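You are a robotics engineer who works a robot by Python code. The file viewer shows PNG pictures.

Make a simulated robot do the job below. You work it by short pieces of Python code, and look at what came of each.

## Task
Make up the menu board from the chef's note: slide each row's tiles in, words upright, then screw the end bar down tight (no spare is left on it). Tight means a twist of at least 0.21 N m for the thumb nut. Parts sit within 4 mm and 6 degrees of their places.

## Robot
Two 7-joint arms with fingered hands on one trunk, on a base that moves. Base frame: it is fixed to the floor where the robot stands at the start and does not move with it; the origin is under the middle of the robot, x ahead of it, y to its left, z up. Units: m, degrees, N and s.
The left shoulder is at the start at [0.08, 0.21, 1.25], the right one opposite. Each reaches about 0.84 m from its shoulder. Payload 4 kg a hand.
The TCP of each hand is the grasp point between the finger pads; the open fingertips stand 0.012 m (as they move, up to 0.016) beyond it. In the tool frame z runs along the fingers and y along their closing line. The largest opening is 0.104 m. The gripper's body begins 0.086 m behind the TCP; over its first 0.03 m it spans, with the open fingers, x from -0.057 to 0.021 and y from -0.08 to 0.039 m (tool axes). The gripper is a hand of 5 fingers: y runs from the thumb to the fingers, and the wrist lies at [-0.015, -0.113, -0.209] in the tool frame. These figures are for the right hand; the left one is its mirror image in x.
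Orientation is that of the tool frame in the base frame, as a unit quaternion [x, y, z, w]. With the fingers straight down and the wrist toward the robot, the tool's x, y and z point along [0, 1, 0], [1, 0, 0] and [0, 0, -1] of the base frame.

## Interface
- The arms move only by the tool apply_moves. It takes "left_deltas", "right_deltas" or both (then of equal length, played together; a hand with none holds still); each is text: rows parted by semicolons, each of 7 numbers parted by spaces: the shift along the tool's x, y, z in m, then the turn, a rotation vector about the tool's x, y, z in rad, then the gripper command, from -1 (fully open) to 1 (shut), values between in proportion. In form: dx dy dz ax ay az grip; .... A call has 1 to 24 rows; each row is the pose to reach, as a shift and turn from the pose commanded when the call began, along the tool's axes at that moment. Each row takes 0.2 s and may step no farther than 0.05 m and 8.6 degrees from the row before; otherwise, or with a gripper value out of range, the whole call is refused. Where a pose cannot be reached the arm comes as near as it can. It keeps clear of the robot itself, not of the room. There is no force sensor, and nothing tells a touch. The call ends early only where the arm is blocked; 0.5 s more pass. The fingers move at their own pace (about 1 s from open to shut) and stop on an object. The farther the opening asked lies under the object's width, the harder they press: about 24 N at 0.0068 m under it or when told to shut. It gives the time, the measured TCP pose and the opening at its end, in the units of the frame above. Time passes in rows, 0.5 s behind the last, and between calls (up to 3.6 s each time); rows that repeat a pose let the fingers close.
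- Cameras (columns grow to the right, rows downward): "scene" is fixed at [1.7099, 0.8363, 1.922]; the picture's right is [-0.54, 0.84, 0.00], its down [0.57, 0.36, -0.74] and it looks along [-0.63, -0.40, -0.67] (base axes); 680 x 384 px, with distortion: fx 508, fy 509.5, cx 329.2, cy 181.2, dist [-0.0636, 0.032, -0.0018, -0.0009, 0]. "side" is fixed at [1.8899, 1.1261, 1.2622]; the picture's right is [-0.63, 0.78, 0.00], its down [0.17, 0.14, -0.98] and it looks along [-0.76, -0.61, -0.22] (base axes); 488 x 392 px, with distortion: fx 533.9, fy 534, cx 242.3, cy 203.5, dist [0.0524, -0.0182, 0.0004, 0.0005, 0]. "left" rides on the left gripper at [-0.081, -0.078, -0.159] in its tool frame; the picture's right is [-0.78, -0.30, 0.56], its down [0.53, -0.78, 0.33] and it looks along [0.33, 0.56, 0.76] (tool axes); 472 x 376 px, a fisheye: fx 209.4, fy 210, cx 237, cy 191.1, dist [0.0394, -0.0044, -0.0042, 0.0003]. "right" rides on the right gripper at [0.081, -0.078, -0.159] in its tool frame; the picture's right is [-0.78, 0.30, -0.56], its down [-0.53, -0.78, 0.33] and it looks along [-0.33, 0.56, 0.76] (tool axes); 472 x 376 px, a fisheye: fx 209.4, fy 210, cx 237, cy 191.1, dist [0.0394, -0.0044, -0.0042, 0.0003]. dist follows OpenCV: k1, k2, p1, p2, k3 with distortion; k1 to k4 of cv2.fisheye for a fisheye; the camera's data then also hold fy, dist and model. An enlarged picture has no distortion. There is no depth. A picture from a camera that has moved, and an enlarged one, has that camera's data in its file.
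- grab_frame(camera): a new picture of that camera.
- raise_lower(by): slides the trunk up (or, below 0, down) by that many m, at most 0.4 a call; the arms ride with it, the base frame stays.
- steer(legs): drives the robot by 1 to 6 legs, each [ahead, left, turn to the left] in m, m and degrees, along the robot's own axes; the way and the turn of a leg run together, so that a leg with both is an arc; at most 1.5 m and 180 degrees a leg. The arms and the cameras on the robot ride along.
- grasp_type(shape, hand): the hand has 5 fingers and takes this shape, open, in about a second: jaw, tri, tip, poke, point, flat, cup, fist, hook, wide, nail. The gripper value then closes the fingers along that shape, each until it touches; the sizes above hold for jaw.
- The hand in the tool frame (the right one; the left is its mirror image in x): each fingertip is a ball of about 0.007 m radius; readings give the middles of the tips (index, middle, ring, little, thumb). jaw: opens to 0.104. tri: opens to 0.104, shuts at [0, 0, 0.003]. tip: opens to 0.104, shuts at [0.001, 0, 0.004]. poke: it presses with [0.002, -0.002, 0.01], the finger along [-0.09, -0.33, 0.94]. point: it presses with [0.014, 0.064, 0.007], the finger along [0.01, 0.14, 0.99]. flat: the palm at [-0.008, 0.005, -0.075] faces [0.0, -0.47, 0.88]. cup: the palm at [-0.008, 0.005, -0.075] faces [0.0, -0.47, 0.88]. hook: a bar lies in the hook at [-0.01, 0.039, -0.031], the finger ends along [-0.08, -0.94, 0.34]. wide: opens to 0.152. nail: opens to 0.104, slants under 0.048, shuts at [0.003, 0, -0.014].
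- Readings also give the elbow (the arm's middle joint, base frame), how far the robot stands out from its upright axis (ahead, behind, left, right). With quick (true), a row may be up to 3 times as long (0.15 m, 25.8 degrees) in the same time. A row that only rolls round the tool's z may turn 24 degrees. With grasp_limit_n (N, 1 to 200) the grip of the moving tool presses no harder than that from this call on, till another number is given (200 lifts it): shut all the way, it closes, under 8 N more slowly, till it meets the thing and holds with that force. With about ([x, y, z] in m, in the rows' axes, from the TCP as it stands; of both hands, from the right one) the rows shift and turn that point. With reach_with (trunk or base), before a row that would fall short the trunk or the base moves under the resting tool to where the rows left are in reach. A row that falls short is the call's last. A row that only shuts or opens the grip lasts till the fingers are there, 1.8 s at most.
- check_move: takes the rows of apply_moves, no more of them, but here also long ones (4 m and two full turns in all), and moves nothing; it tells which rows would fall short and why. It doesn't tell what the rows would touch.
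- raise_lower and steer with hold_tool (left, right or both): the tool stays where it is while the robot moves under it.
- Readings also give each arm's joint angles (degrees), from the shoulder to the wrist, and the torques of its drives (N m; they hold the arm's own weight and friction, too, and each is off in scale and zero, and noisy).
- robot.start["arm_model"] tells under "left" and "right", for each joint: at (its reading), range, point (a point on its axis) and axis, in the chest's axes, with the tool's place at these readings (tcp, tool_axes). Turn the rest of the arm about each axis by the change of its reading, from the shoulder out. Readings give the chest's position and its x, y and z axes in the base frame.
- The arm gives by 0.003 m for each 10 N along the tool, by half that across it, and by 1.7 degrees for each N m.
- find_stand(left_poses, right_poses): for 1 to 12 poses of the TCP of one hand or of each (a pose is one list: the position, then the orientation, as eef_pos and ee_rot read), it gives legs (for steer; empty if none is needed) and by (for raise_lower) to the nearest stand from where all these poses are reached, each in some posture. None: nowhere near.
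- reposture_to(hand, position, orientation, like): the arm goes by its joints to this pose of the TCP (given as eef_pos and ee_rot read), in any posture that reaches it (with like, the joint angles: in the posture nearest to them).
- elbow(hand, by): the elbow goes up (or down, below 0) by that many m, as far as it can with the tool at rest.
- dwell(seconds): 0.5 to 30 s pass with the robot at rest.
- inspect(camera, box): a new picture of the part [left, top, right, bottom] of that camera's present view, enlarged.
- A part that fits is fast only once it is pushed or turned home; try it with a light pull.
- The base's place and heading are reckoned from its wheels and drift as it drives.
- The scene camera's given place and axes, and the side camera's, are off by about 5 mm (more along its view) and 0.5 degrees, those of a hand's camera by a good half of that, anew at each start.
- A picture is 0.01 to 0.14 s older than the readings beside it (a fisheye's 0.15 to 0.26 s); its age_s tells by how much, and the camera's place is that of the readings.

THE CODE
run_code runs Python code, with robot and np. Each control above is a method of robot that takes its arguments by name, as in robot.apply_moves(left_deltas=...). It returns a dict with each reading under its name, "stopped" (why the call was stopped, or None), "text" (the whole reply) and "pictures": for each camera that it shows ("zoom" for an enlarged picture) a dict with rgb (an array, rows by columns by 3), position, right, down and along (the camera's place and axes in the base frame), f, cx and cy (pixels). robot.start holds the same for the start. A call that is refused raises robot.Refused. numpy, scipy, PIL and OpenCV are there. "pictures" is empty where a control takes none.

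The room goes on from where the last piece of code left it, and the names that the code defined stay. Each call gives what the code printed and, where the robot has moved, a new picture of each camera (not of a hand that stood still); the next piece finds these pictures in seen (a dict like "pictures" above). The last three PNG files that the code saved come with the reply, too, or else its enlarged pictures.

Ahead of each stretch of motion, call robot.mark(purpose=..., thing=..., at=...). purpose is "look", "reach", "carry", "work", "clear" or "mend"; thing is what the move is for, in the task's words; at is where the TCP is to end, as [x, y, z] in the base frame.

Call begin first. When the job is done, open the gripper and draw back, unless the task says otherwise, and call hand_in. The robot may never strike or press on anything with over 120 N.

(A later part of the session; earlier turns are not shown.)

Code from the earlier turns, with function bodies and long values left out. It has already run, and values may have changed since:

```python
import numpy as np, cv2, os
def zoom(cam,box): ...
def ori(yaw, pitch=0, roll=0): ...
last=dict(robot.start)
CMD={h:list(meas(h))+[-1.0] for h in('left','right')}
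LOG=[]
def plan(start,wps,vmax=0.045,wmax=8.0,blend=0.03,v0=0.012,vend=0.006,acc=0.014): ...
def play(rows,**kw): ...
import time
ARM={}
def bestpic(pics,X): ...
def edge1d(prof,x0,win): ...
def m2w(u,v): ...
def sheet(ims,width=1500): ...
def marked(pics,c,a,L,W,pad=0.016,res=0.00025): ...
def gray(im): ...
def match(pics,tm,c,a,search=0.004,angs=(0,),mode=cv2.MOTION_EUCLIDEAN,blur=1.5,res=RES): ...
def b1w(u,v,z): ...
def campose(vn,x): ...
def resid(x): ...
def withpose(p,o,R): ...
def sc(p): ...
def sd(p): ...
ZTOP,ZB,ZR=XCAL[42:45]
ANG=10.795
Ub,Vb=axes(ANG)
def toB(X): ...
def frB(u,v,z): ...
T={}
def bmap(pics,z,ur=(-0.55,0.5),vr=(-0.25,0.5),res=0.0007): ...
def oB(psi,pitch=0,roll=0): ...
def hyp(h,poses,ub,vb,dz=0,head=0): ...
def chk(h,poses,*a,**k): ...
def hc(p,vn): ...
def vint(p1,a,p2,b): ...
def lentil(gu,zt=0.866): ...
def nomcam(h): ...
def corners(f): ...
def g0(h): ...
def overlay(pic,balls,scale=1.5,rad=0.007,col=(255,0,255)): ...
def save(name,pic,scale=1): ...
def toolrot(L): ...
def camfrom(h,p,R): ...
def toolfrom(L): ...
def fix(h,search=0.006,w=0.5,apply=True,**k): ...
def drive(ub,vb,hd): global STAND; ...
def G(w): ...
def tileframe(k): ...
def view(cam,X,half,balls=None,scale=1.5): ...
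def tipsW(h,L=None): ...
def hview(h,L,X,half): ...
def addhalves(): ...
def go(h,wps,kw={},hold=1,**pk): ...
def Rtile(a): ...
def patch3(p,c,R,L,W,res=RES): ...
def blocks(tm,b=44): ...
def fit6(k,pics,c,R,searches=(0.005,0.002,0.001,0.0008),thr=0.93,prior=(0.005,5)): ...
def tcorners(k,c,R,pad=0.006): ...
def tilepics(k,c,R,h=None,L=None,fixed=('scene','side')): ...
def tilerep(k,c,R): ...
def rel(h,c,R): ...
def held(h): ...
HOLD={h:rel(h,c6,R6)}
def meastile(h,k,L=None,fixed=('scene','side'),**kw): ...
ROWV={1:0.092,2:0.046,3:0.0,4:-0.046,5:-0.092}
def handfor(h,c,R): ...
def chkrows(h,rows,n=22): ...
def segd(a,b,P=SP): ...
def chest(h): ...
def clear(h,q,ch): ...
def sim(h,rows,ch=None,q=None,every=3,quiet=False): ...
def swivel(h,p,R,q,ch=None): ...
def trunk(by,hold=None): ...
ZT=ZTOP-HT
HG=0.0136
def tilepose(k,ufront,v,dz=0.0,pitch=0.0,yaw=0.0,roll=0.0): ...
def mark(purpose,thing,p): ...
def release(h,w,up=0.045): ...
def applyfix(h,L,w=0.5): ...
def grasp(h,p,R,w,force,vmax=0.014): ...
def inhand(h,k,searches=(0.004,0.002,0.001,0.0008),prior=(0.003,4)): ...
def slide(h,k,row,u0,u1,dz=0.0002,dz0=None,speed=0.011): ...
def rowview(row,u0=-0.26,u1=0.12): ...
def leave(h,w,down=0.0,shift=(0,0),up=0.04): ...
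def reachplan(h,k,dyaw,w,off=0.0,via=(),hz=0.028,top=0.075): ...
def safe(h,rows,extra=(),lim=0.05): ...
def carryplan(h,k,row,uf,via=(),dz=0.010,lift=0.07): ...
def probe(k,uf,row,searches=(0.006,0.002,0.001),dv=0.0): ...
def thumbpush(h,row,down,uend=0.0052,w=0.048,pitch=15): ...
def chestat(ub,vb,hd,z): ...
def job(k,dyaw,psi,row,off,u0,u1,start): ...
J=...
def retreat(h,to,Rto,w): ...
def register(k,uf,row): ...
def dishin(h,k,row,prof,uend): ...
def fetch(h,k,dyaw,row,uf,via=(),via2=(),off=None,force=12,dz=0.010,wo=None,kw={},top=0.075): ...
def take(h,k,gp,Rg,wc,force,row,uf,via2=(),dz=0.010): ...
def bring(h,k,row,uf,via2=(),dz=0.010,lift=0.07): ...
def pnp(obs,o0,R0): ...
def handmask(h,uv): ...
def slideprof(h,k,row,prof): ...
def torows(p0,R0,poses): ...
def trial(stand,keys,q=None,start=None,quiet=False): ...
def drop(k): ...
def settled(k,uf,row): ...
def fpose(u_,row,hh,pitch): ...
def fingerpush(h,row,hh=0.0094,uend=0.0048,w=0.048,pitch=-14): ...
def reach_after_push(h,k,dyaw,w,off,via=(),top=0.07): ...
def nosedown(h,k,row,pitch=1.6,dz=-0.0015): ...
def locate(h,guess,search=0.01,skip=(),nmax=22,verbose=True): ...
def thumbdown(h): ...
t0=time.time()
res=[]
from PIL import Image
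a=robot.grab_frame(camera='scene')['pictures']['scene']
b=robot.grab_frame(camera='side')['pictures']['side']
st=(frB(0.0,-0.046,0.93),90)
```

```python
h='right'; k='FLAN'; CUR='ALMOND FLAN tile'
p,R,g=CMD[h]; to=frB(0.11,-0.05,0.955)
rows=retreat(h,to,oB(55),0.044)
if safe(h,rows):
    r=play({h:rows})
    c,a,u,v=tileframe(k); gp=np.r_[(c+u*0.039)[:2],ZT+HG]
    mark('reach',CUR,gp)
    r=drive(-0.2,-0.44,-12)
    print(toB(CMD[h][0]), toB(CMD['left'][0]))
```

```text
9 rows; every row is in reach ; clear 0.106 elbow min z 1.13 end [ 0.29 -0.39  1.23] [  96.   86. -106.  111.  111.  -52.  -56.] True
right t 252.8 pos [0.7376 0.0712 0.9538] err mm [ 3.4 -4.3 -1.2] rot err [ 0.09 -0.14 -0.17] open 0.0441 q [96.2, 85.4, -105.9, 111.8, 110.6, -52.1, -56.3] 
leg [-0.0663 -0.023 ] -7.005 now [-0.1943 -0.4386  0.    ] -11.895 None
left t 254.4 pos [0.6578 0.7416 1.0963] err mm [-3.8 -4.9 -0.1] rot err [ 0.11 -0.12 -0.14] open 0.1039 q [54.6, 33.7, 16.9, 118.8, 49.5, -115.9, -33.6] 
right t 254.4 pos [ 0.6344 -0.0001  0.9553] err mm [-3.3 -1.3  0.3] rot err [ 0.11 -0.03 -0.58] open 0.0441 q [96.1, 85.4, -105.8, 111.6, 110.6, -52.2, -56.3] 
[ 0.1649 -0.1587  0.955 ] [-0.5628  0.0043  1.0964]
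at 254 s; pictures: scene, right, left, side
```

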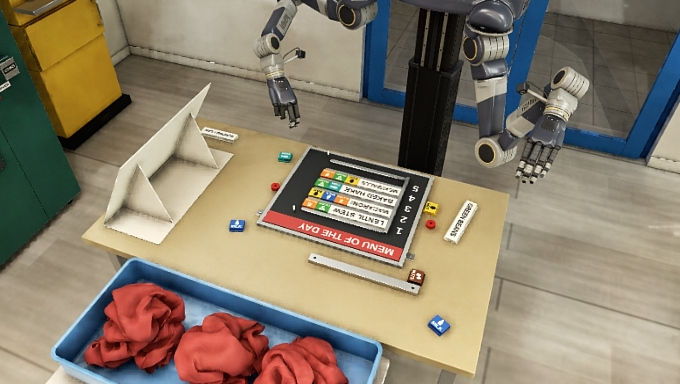

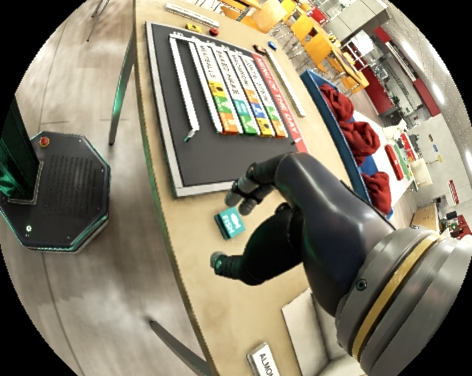

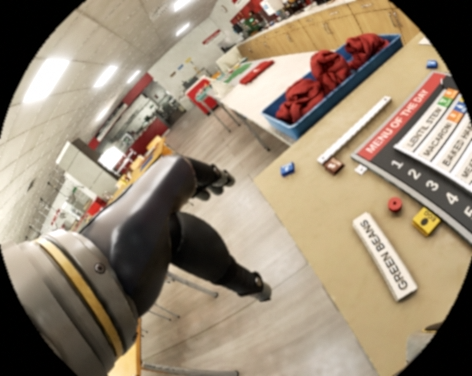

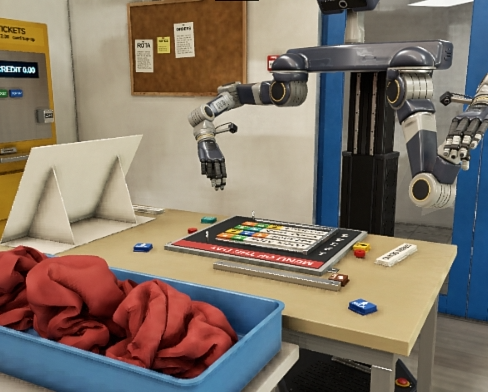

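```python
L=fix(h,search=0.02,w=1.0); L=fix(h,w=1.0)
c,a,u,v=tileframe(k); gp=np.r_[(c+u*0.039)[:2],ZT+HG+0.0005]; Rg=ori(a)
wps=[(frB(0.31,-0.15,0.945),oB(12),G(0.044)),(gp-Vb*0.012+[0,0,0.06],Rg,None),(gp+[0,0,0.028],Rg,None,0.02)]
rows=plan(CMD[h],wps,vmax=0.045,wmax=8.3,blend=0.04,v0=0.015,vend=0.003)
print(safe(h,rows,[(gp,Rg,0)],lim=0.0)); sim(h,rows,every=2)
save('p',sheet([overlay(view('scene',frB(0.42,-0.08,0.87),0.16),[]),overlay(view('side',frB(0.42,-0.08,0.9),0.16),[])]))
```

```text
right n 20 rms 0.15 worst tip5 0.5 sd mm [0.35 0.31 0.5 ]
 TCP(B) [ 0.1622 -0.1644  0.9567] minus cmd (u,v,z mm) [-2.7 -5.7  1.7] rot [ 0.22 -0.01 -0.29]
right n 20 rms 0.15 worst tip5 0.48 sd mm [0.34 0.31 0.49]
 TCP(B) [ 0.1622 -0.1644  0.9568] minus cmd (u,v,z mm) [ 0. -0.  0.] rot [ 0. -0.  0.]
11 rows; every row is in reach ; clear 0.028 elbow min z 1.17 end [ 0.31 -0.47  1.17] [  86.   74. -102.   57.  114.  -46.  -56.] True
True
0 True clear 0.158 elbow [ 0.3  -0.53  1.23] [  97.   86. -106.  110.  111.  -51.  -55.]
2 True clear 0.130 elbow [ 0.29 -0.54  1.23] [ 100.   86. -106.  104.  110.  -48.  -49.]
4 True clear 0.088 elbow [ 0.29 -0.54  1.23] [ 100.   87. -107.   96.  109.  -43.  -40.]
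6 True clear 0.048 elbow [ 0.3  -0.52  1.22] [  95.   83. -104.   78.  113.  -46.  -47.]
8 True clear 0.043 elbow [ 0.31 -0.49  1.2 ] [  89.   80. -101.   64.  115.  -49.  -51.]
10 True clear 0.030 elbow [ 0.31 -0.47  1.18] [  87.   77. -102.   60.  115.  -47.  -53.]
at 254 s; pictures: scene, side, p_49.png
```

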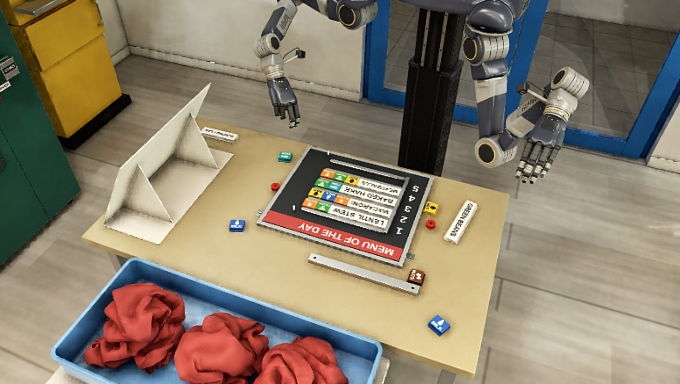

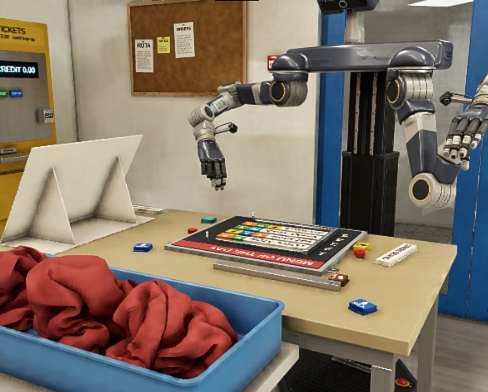

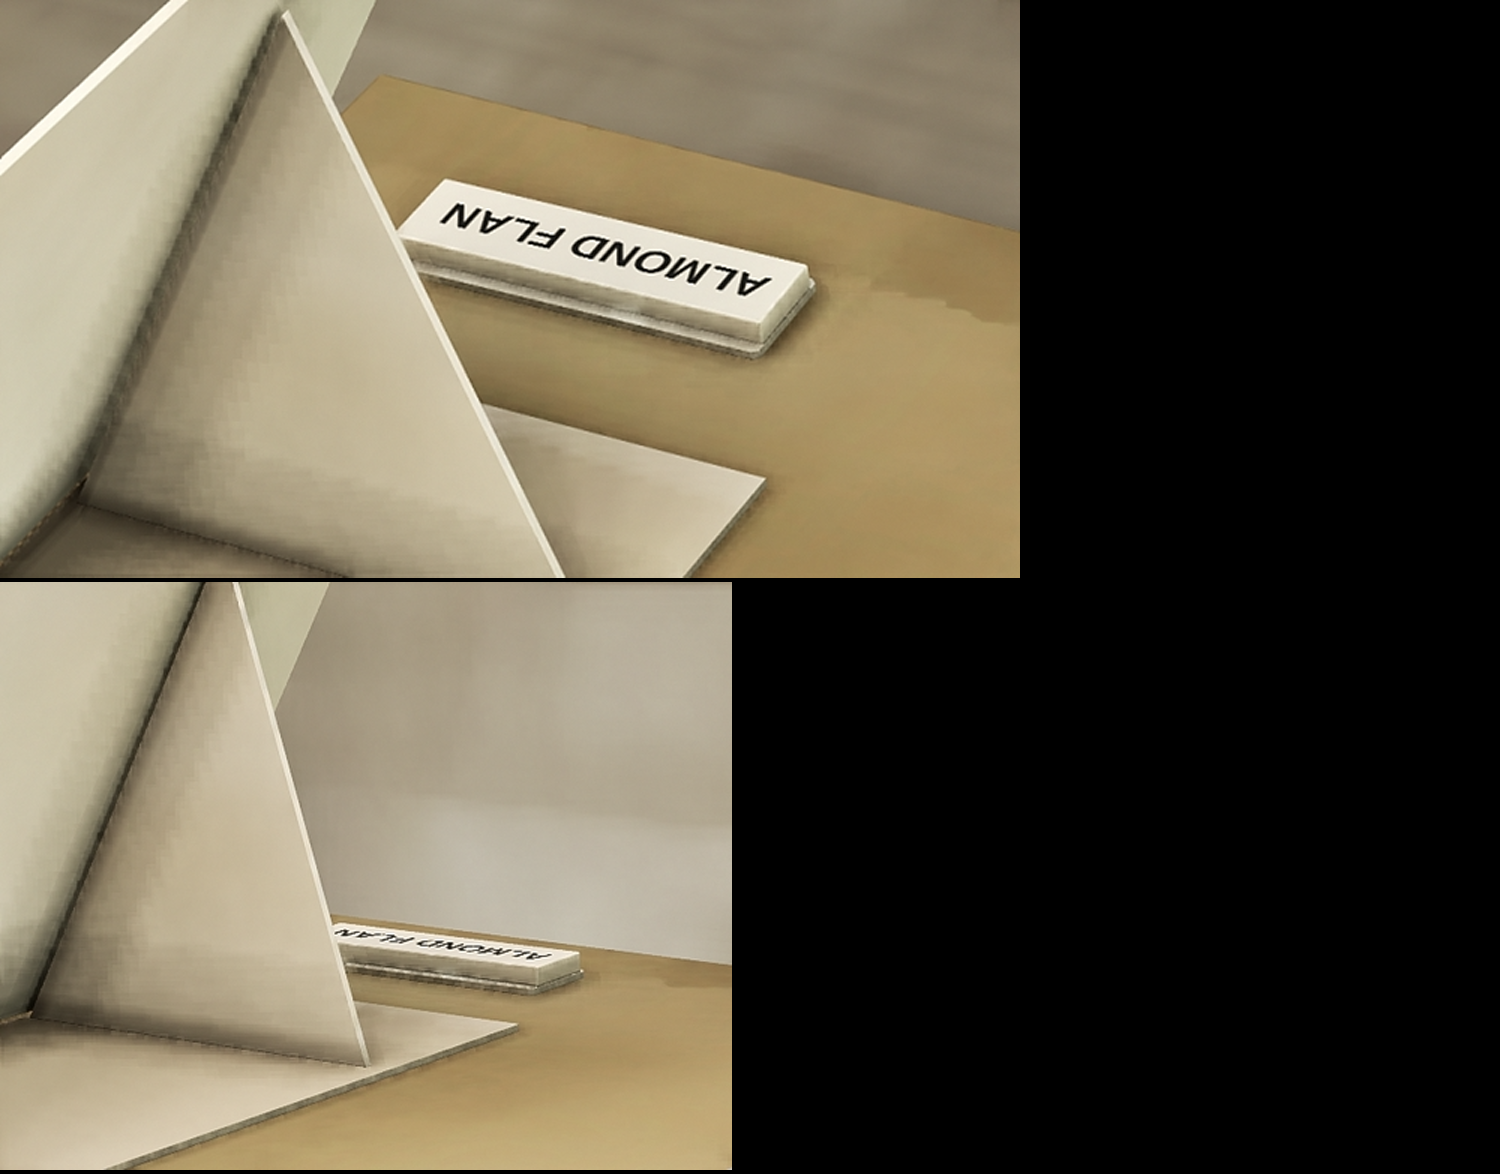

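```python
mark('reach',CUR,gp); r=play({h:rows+[rows[-1]]*3})
L=fix(h)
print(toB(gp))
if L: save('p',sheet([overlay(hview(h,L,gp,60),tipsW(h)),overlay(view('scene',gp+[0,0,0.04],0.12),tipsW(h))]))
```

```text
right t 257.2 pos [ 0.7361 -0.2741  0.8896] err mm [ 3.4 -1.6 -3.9] rot err [ 0.23  0.11 -0.29] open 0.0441 q [86.9, 77.5, -101.9, 60.1, 115.1, -47.0, -53.2] 
right n 4 rms 0.05 worst FLAN_m 0.09 sd mm [0.8  0.81 0.77]
 TCP(B) [ 0.4513 -0.1144  0.8923] minus cmd (u,v,z mm) [-0.2  2.3 -1.2] rot [0. 0. 0.]
[ 0.4515 -0.1167  0.8655]
at 257 s; pictures: scene, right, side, p_50.png
```

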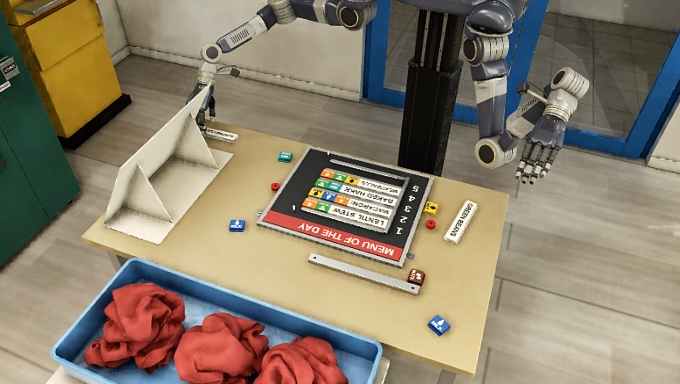

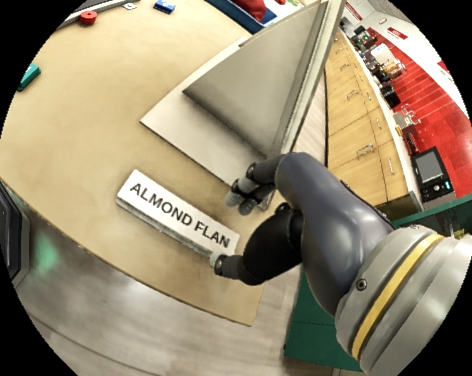

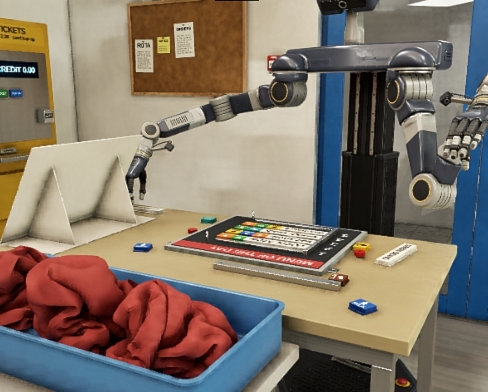

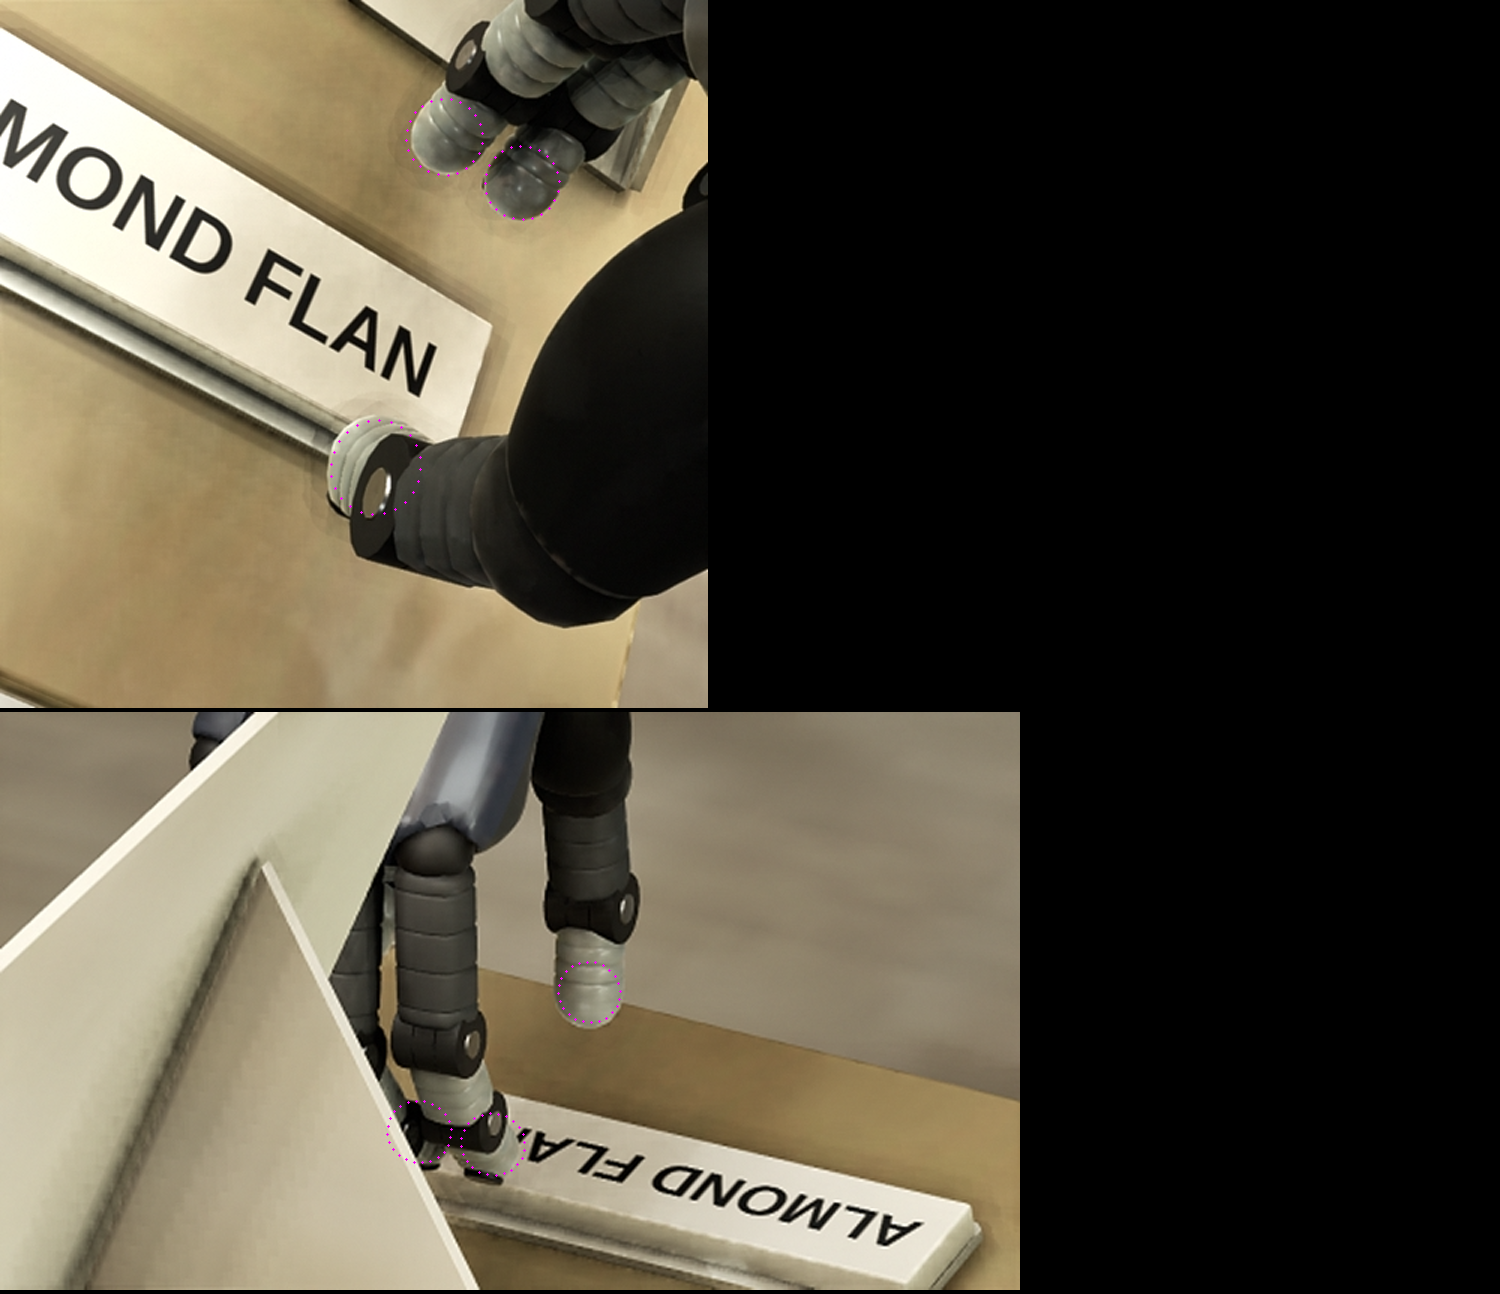

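```python
r=grasp(h,gp,Rg,0.022,24); drop(k); HOLD[h]=rel(h,T[k][0],Rtile(T[k][1])); ps=inhand(h,k)
ph,Rh=handfor(h,*tilepose(k,0.008,ROWV[5],0.022))
wps=[(CMD[h][0]-Vb*0.008+[0,0,0.07],None,None),(frB(0.28,-0.125,0.94),Rh,None),(ph+[0,0,0.04],Rh,None),(ph,Rh,None,0.018)]
rows=plan(CMD[h],wps,vmax=0.045,wmax=8.3,blend=0.04,v0=0.008,vend=0.003)
ex=[handfor(h,*tilepose(k,u_,ROWV[5]))+(0,) for u_ in(0.008,-0.069)]
print(safe(h,rows,ex,lim=0.0))
save('p',sheet([overlay(p_,[]) for p_ in ps]))
```

```text
right t 259.4 pos [ 0.7315 -0.2762  0.8627] err mm [-1.2 -3.7 -2.8] rot err [ 0.16  0.02 -0.29] open 0.0258 q [86.4, 73.9, -101.7, 57.5, 114.0, -46.0, -55.9] 
[[0.0078, 0.0204, 0.0039], [-0.0095, 0.0223, 0.0045]] [0.0003, -0.0211, 0.0026]
 fit FLAN blocks [69, 55] med 0.03 sd [0.05 0.02 0.1 ] [0.13 0.26 0.07]
  FLAN centre(B) [ 0.413  -0.1174  0.8635] yaw 1.74 rear up -0.18 top side up -2.25 front [ 0.348  -0.1194  0.8637] rear [ 0.478  -0.1155  0.8633]
  in hand [38.5 -0.   2. ]
14 rows; every row is in reach ; clear 0.030 elbow min z 1.09 end [ 0.28 -0.4   1.09] [  73.   57. -121.  123.   14.  -63.   59.] True
True
at 259 s; pictures: scene, right, side, p_51.png
```

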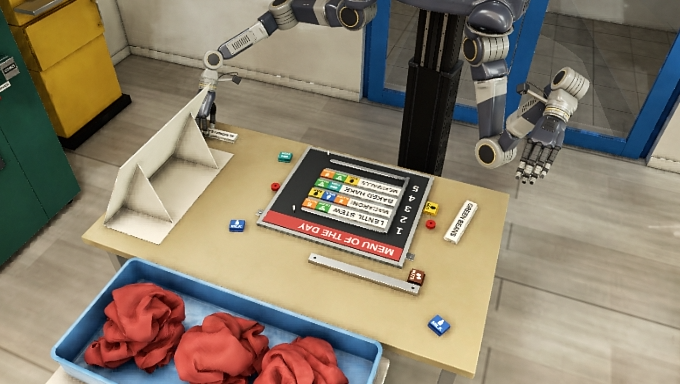

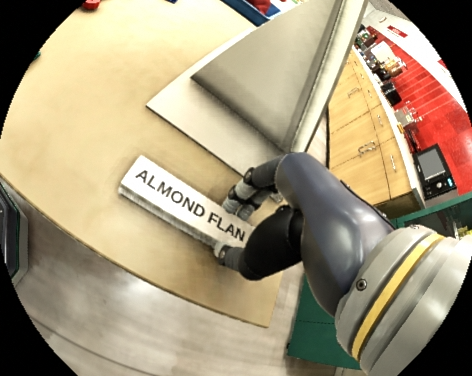

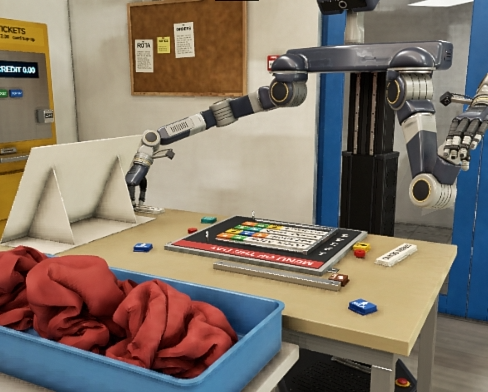

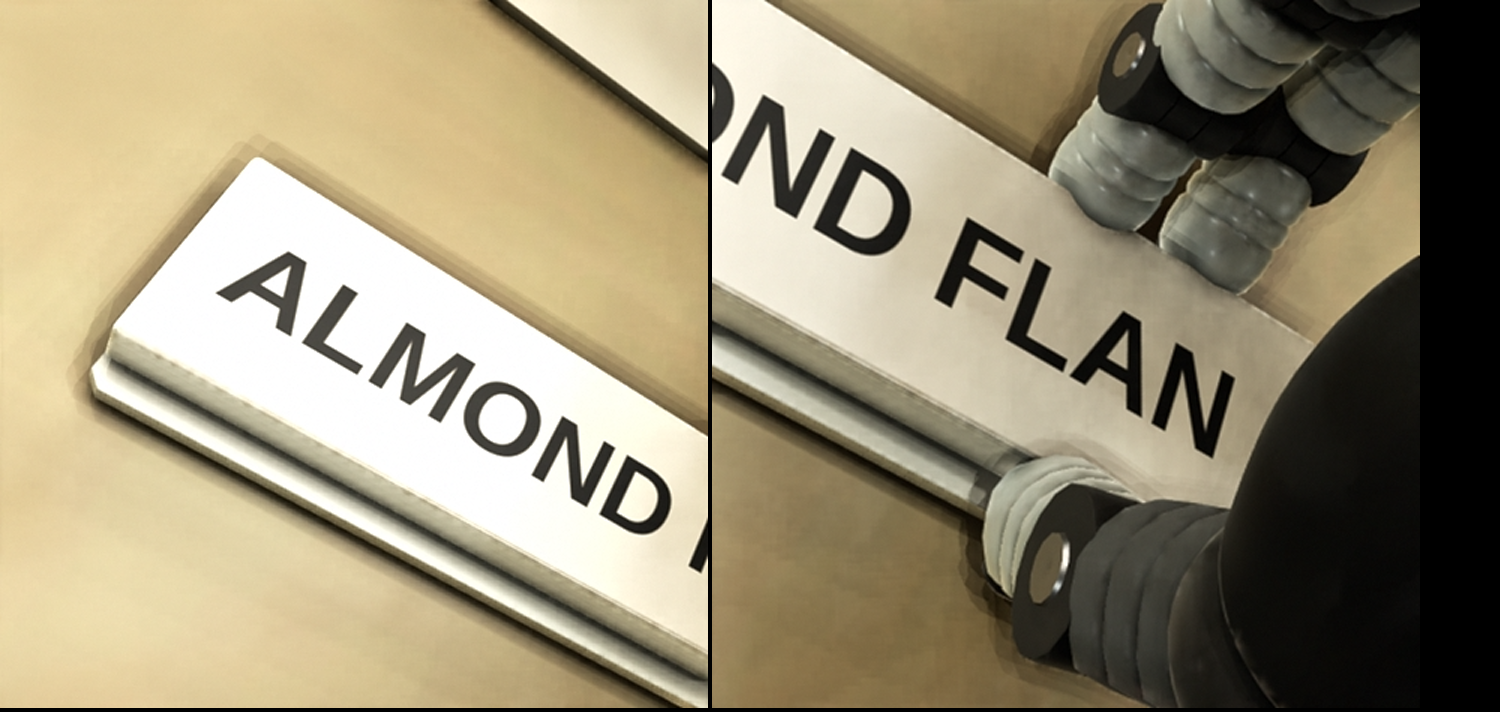

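```python
mark('carry',CUR,ph); r=play({h:rows+[rows[-1]]*3}); L=fix(h)
ps=inhand(h,k,searches=(0.014,0.004,0.001,0.0008),prior=(0.006,6))
H1=HOLD[h]
ps2=meastile(h,k)
save('p',sheet([overlay(view('side',frB(0.06,ROWV[5],ZB+0.015),0.09),tipsW(h)),overlay(ps[0],[],1.0)]))
```

```text
right t 263.1 pos [0.6932 0.0638 0.8998] err mm [ 0.4 -2.2 -1.6] rot err [ 0.19  0.09 -0.18] open 0.0267 q [82.6, 71.0, -117.4, 121.7, 29.6, -48.8, 49.4] 
right n 17 rms 0.19 worst tip5 0.66 sd mm [0.19 0.31 0.45]
 TCP(B) [ 0.1105 -0.0924  0.9028] minus cmd (u,v,z mm) [-1.   0.1  1.4] rot [-0.14  0.17  0.14]
 fit FLAN blocks [69, 48] med 0.04 sd [0.05 0.02 0.09] [0.14 0.29 0.07]
  FLAN centre(B) [ 0.071  -0.092   0.8986] yaw -1.59 rear up 3.04 top side up 0.19 front [ 0.0062 -0.0902  0.8951] rear [ 0.1359 -0.0938  0.902 ]
  in hand [39.5 -0.2  4.2]
 fit FLAN blocks [84, 85] med 0.04 sd [0.04 0.03 0.03] [0.04 0.13 0.05]
  FLAN centre(B) [ 0.0711 -0.0919  0.8981] yaw -1.60 rear up 3.22 top side up 0.43 front [ 0.0063 -0.0901  0.8944] rear [ 0.136  -0.0938  0.9017]
  in hand [39.4 -0.1  4.7] [ -1.5 176.8   2.8]
at 263 s; pictures: scene, right, side, p_52.png
```

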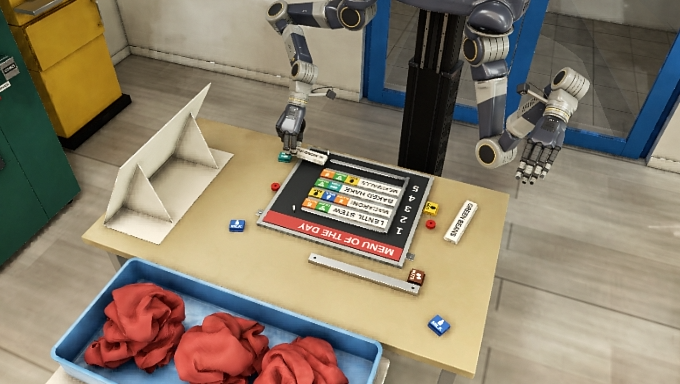

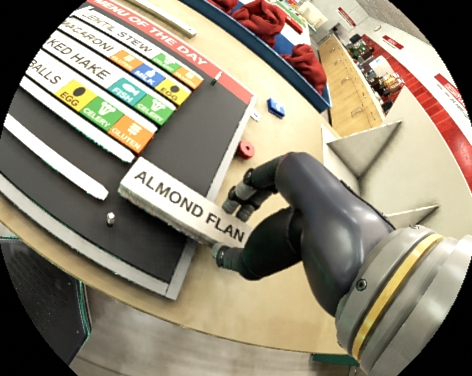

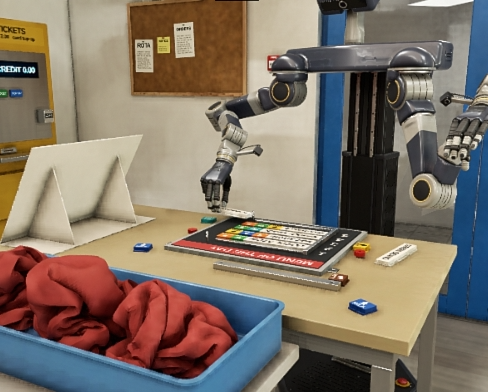

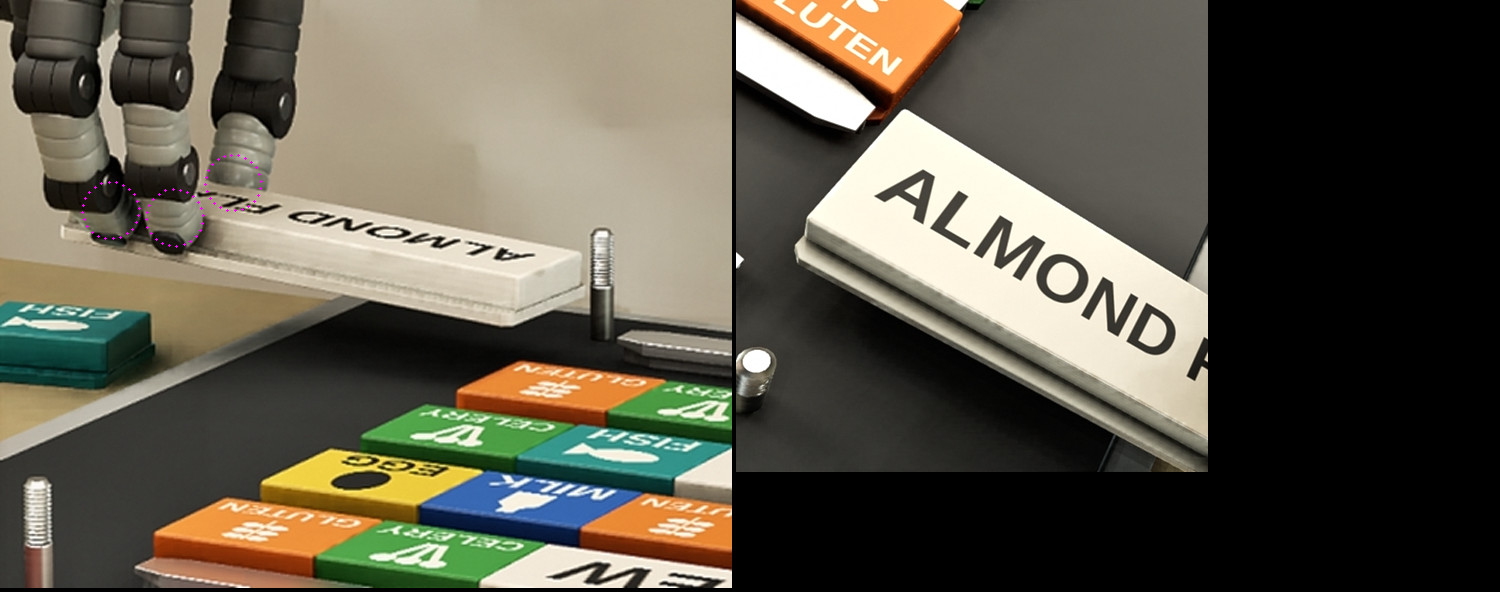

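```python
fr=nosedown(h,k,5); print(fr)
save('p',sheet([overlay(view('side',frB(0.06,ROWV[5],ZB+0.015),0.09),tipsW(h))]))
```

```text
right t 264.4 pos [0.6947 0.0657 0.879 ] err mm [ 1.3 -3.5 -2.3] rot err [ 0.04  0.17 -0.35] open 0.026 q [82.9, 69.5, -120.2, 118.1, 29.6, -44.0, 47.2] 
 fit FLAN blocks [84, 78] med 0.09 sd [0.04 0.03 0.03] [0.05 0.14 0.06]
  FLAN centre(B) [ 0.0696 -0.0928  0.8779] yaw 0.26 rear up 0.41 top side up -0.01 front [ 0.0046 -0.093   0.8774] rear [ 0.1346 -0.0925  0.8784]
  in hand [38.7 -0.9  4.5] [ -1.2 178.    2.8]
[ 0.0046 -0.093   0.8774]
at 264 s; pictures: scene, right, side, p_53.png
```

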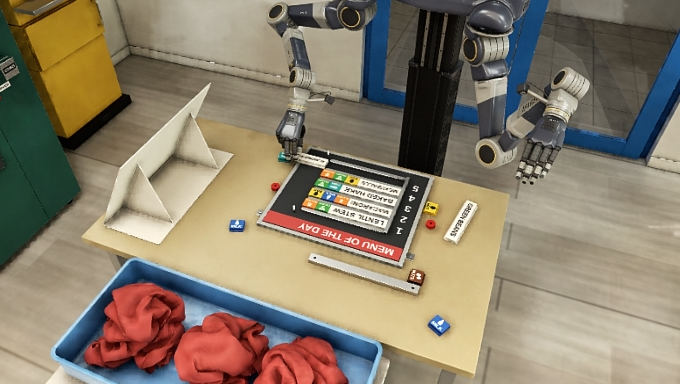

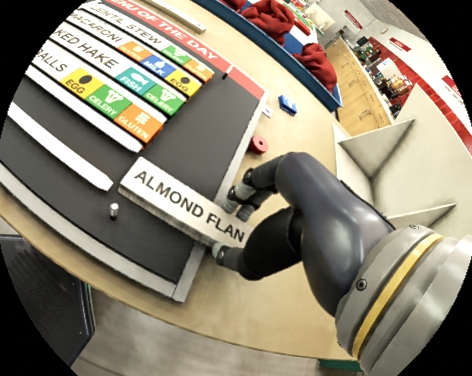

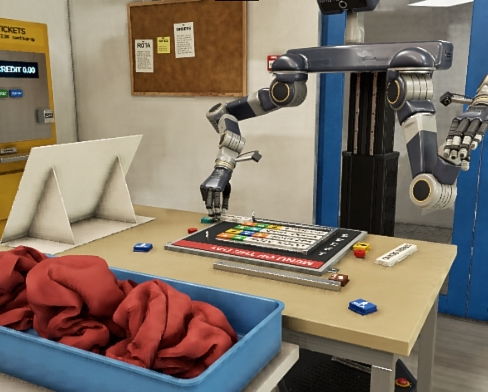

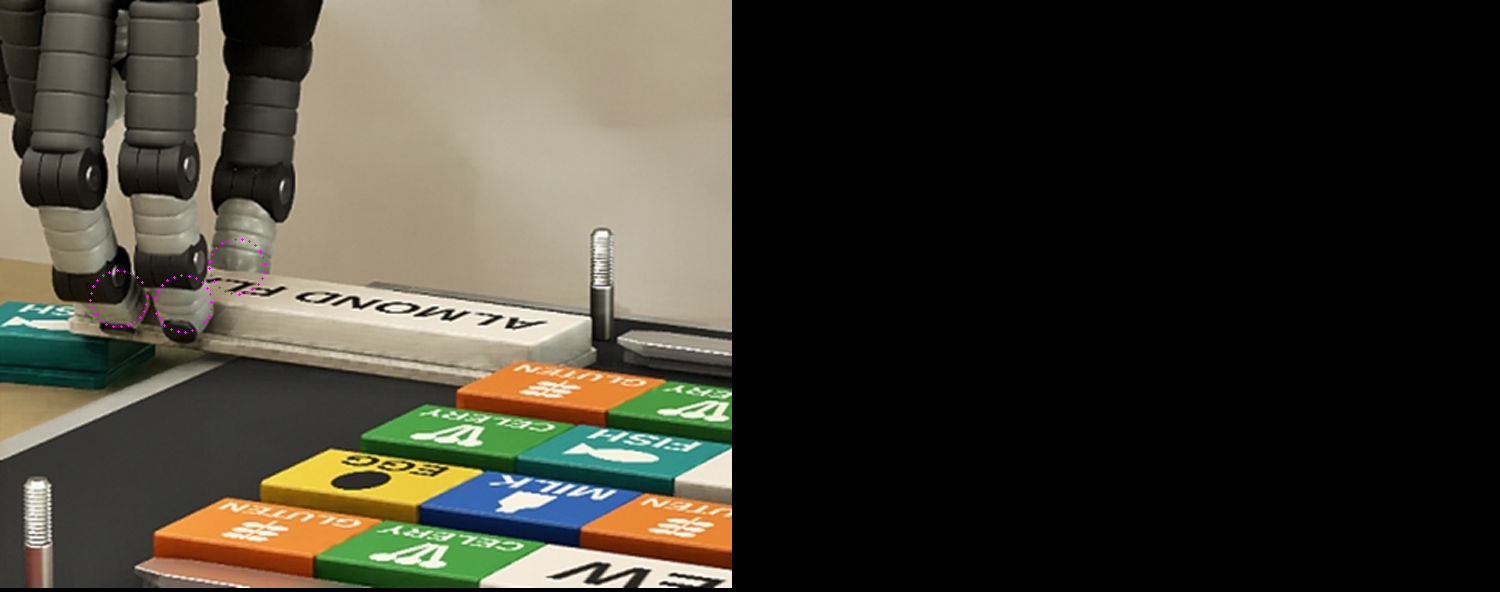

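```python
r=dishin(h,k,5,[(0.0025,-0.0004,0.6,0.0015),(-0.009,-0.0004,0.55,0.005),(-0.04,-0.0003,0.35,0.012)],-0.067)
f=probe(k,-0.067,5)
save('p',sheet([overlay(view('side',frB(0.02,ROWV[5],ZB+0.015),0.09),tipsW(h))]))
```

```text
end TCP [ 0.0369 -0.0907  0.8803]
right t 267.1 pos [0.683  0.1363 0.8772] err mm [ 2.5 -3.4 -3.1] rot err [-0.04  0.14 -0.25] open 0.0264 q [75.4, 58.2, -120.1, 122.0, 18.0, -58.1, 54.9] 
 fit FLAN blocks [85, 86] med 0.03 sd [0.04 0.03 0.03] [0.04 0.12 0.05]
  FLAN centre(B) [-0.001  -0.0918  0.8775] yaw 0.30 rear up 0.06 top side up -0.33 front [-0.066  -0.0922  0.8775] rear [ 0.064  -0.0915  0.8776]
at 267 s; pictures: scene, right, side, p_54.png
```

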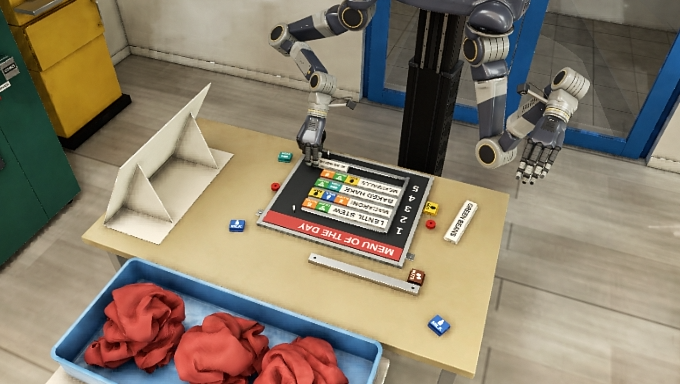

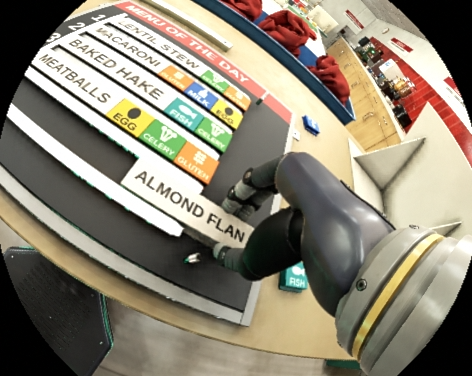

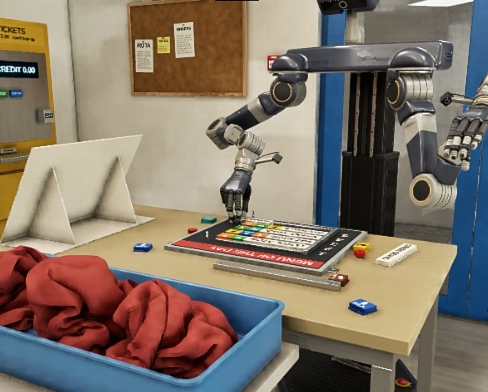

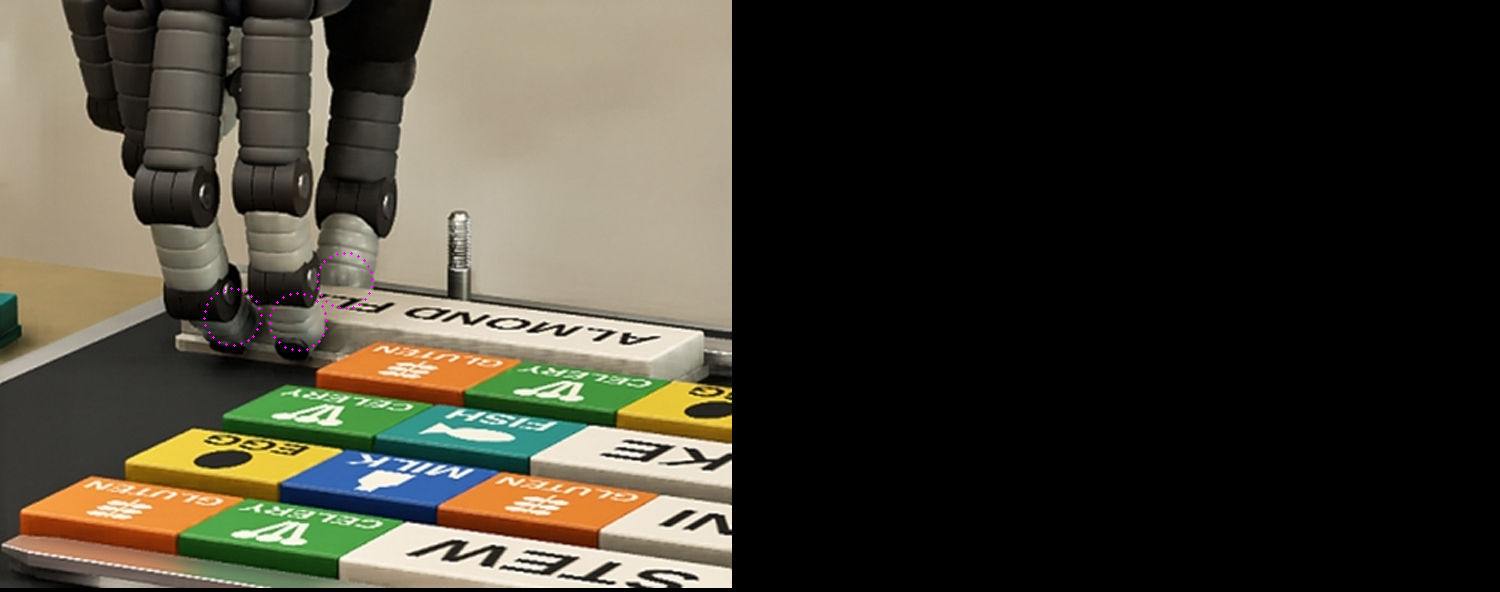

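```python
r=leave(h,0.044,down=0.001,up=0.055)
f=probe(k,-0.066,5)
st=(frB(-0.08,0.08,0.935),17)
for s in [(-0.2,-0.32,5,1.246),(-0.2,-0.33,5,1.246),(-0.2,-0.34,10,1.246),(-0.2,-0.36,15,1.246),(-0.2,-0.31,0,1.246),(-0.21,-0.30,-5,1.246),(-0.21,-0.29,-12,1.246)]:
    trial(s,['NUTS'],start=st)
    c,a,u,v=tileframe('NUTS'); gp=np.r_[c[:2],ZT+HG]
    print('   ',chk(h,[(st[0],oB(17),0),(gp+[0,0,0.07],oB(90),0),(gp,oB(90),0)],s[0],s[1],0,s[2]))
```

```text
right t 269.3 pos [0.6842 0.1358 0.9322] err mm [ 3.7 -3.9 -2.1] rot err [-0.04  0.14 -0.09] open 0.0445 q [72.1, 63.3, -110.3, 127.9, 27.9, -65.3, 54.1] 
 fit FLAN blocks [114, 114] med 0.10 sd [0.04 0.03 0.02] [0.03 0.11 0.04]
  FLAN centre(B) [-0.001  -0.0918  0.8775] yaw 0.22 rear up 0.00 top side up -0.13 front [-0.066  -0.092   0.8775] rear [ 0.064  -0.0915  0.8775]
(-0.2, -0.32, 5, 1.246) NUTS!22-28/29 c0.06 z1.12 J1=104
    every row is in reach
(-0.2, -0.33, 5, 1.246) NUTS!22-28/29 c0.07 z1.12 J1=104
    every row is in reach
(-0.2, -0.34, 10, 1.246) NUTS!22-28/29 c0.07 z1.13 J1=104
    every row is in reach
(-0.2, -0.36, 15, 1.246) NUTS!22-28/29 c0.08 z1.14 J1=104
    every row is in reach
(-0.2, -0.31, 0, 1.246) NUTS!22-28/29 c0.06 z1.11 J1=104
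    every row is in reach
(-0.21, -0.3, -5, 1.246) NUTS!22-28/29 c0.07 z1.11 J1=104
    every row is in reach
(-0.21, -0.29, -12, 1.246) NUTS!23-28/29 c0.07 z1.11 J1=104
    every row is in reach
at 269 s; pictures: scene, right, side, 1064_zoom.png, 1065_zoom.png
```

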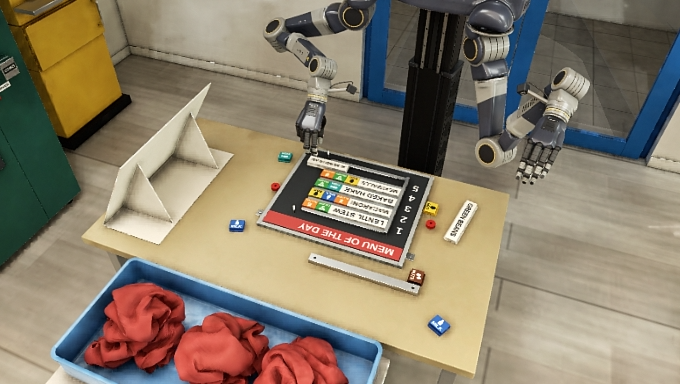

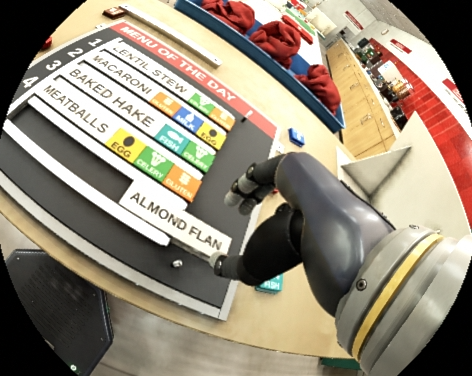

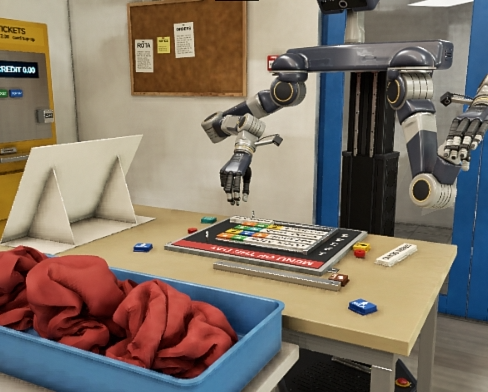

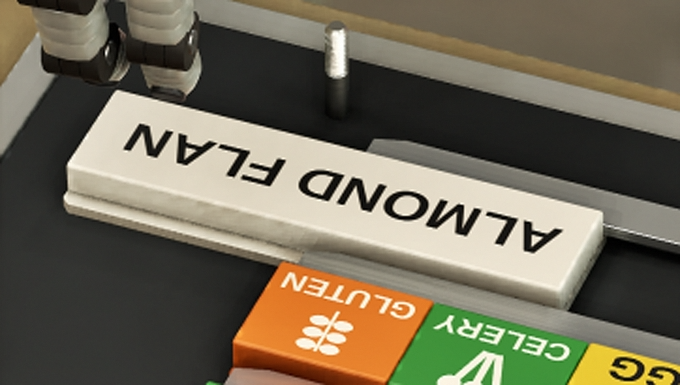

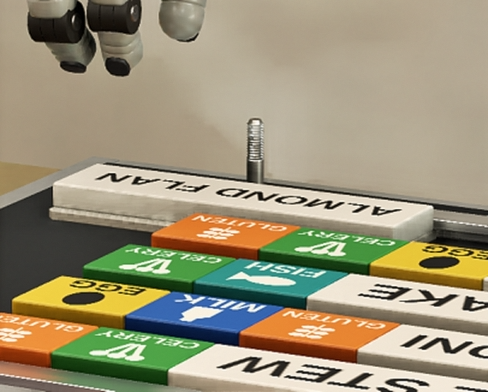

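```python
prev=None
for r_ in LOG:
    s=r_.get('robot x, y, heading')
    if s is not None and (prev is None or np.abs(np.array(s)-prev).max()>0.02):
        print(r_['time'],toB([s[0],s[1],0])[:2],round(s[2]-ANG,1),r_['chest position'][2]); prev=np.array(s)
z_=zoom('side',[250,290,488,392]); save('p',z_['rgb'])
save('q',robot.grab_frame(camera='right')['pictures']['right']['rgb'])
```

```text
3.3 [ 0.0506 -0.7854] -10.7 1.2508
11.7 [-0.1505 -0.3268] 13.8 1.251
68.1 [-0.2016 -0.3099] 2.0 1.3206
131.9 [-0.213  -0.3713] -5.0 1.3499
184.1 [-0.2129 -0.371 ] -5.1 1.2465
187.2 [-0.213 -0.371] -5.0 1.2429
254.4 [-0.1943 -0.4386] -11.9 1.2458
at 269 s; pictures: p_55.png, q_56.png
```

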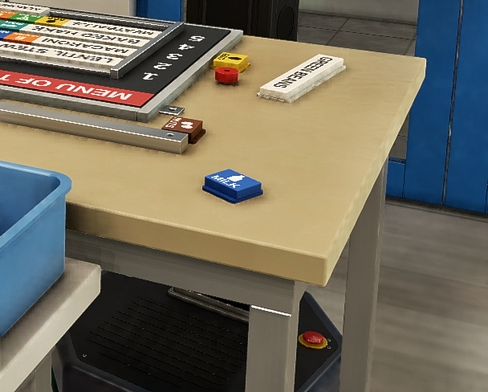

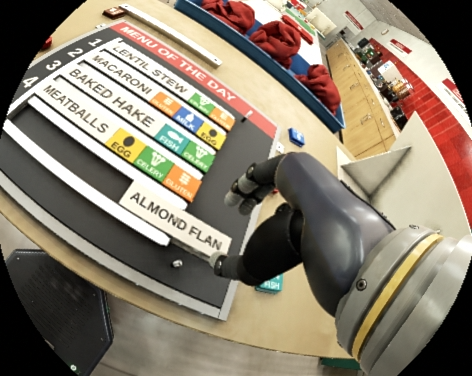

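```python
z_=view('scene',frB(-0.36,0.22,ZTOP),0.09)
im=bmap([z_],ZTOP,(-0.43,-0.29),(0.15,0.29),0.0002)
z2=view('side',frB(-0.36,0.22,ZTOP),0.08)
save('p',sheet([im,z_['rgb'],z2['rgb']]))
```

```text
at 269 s; pictures: p_57.png
```

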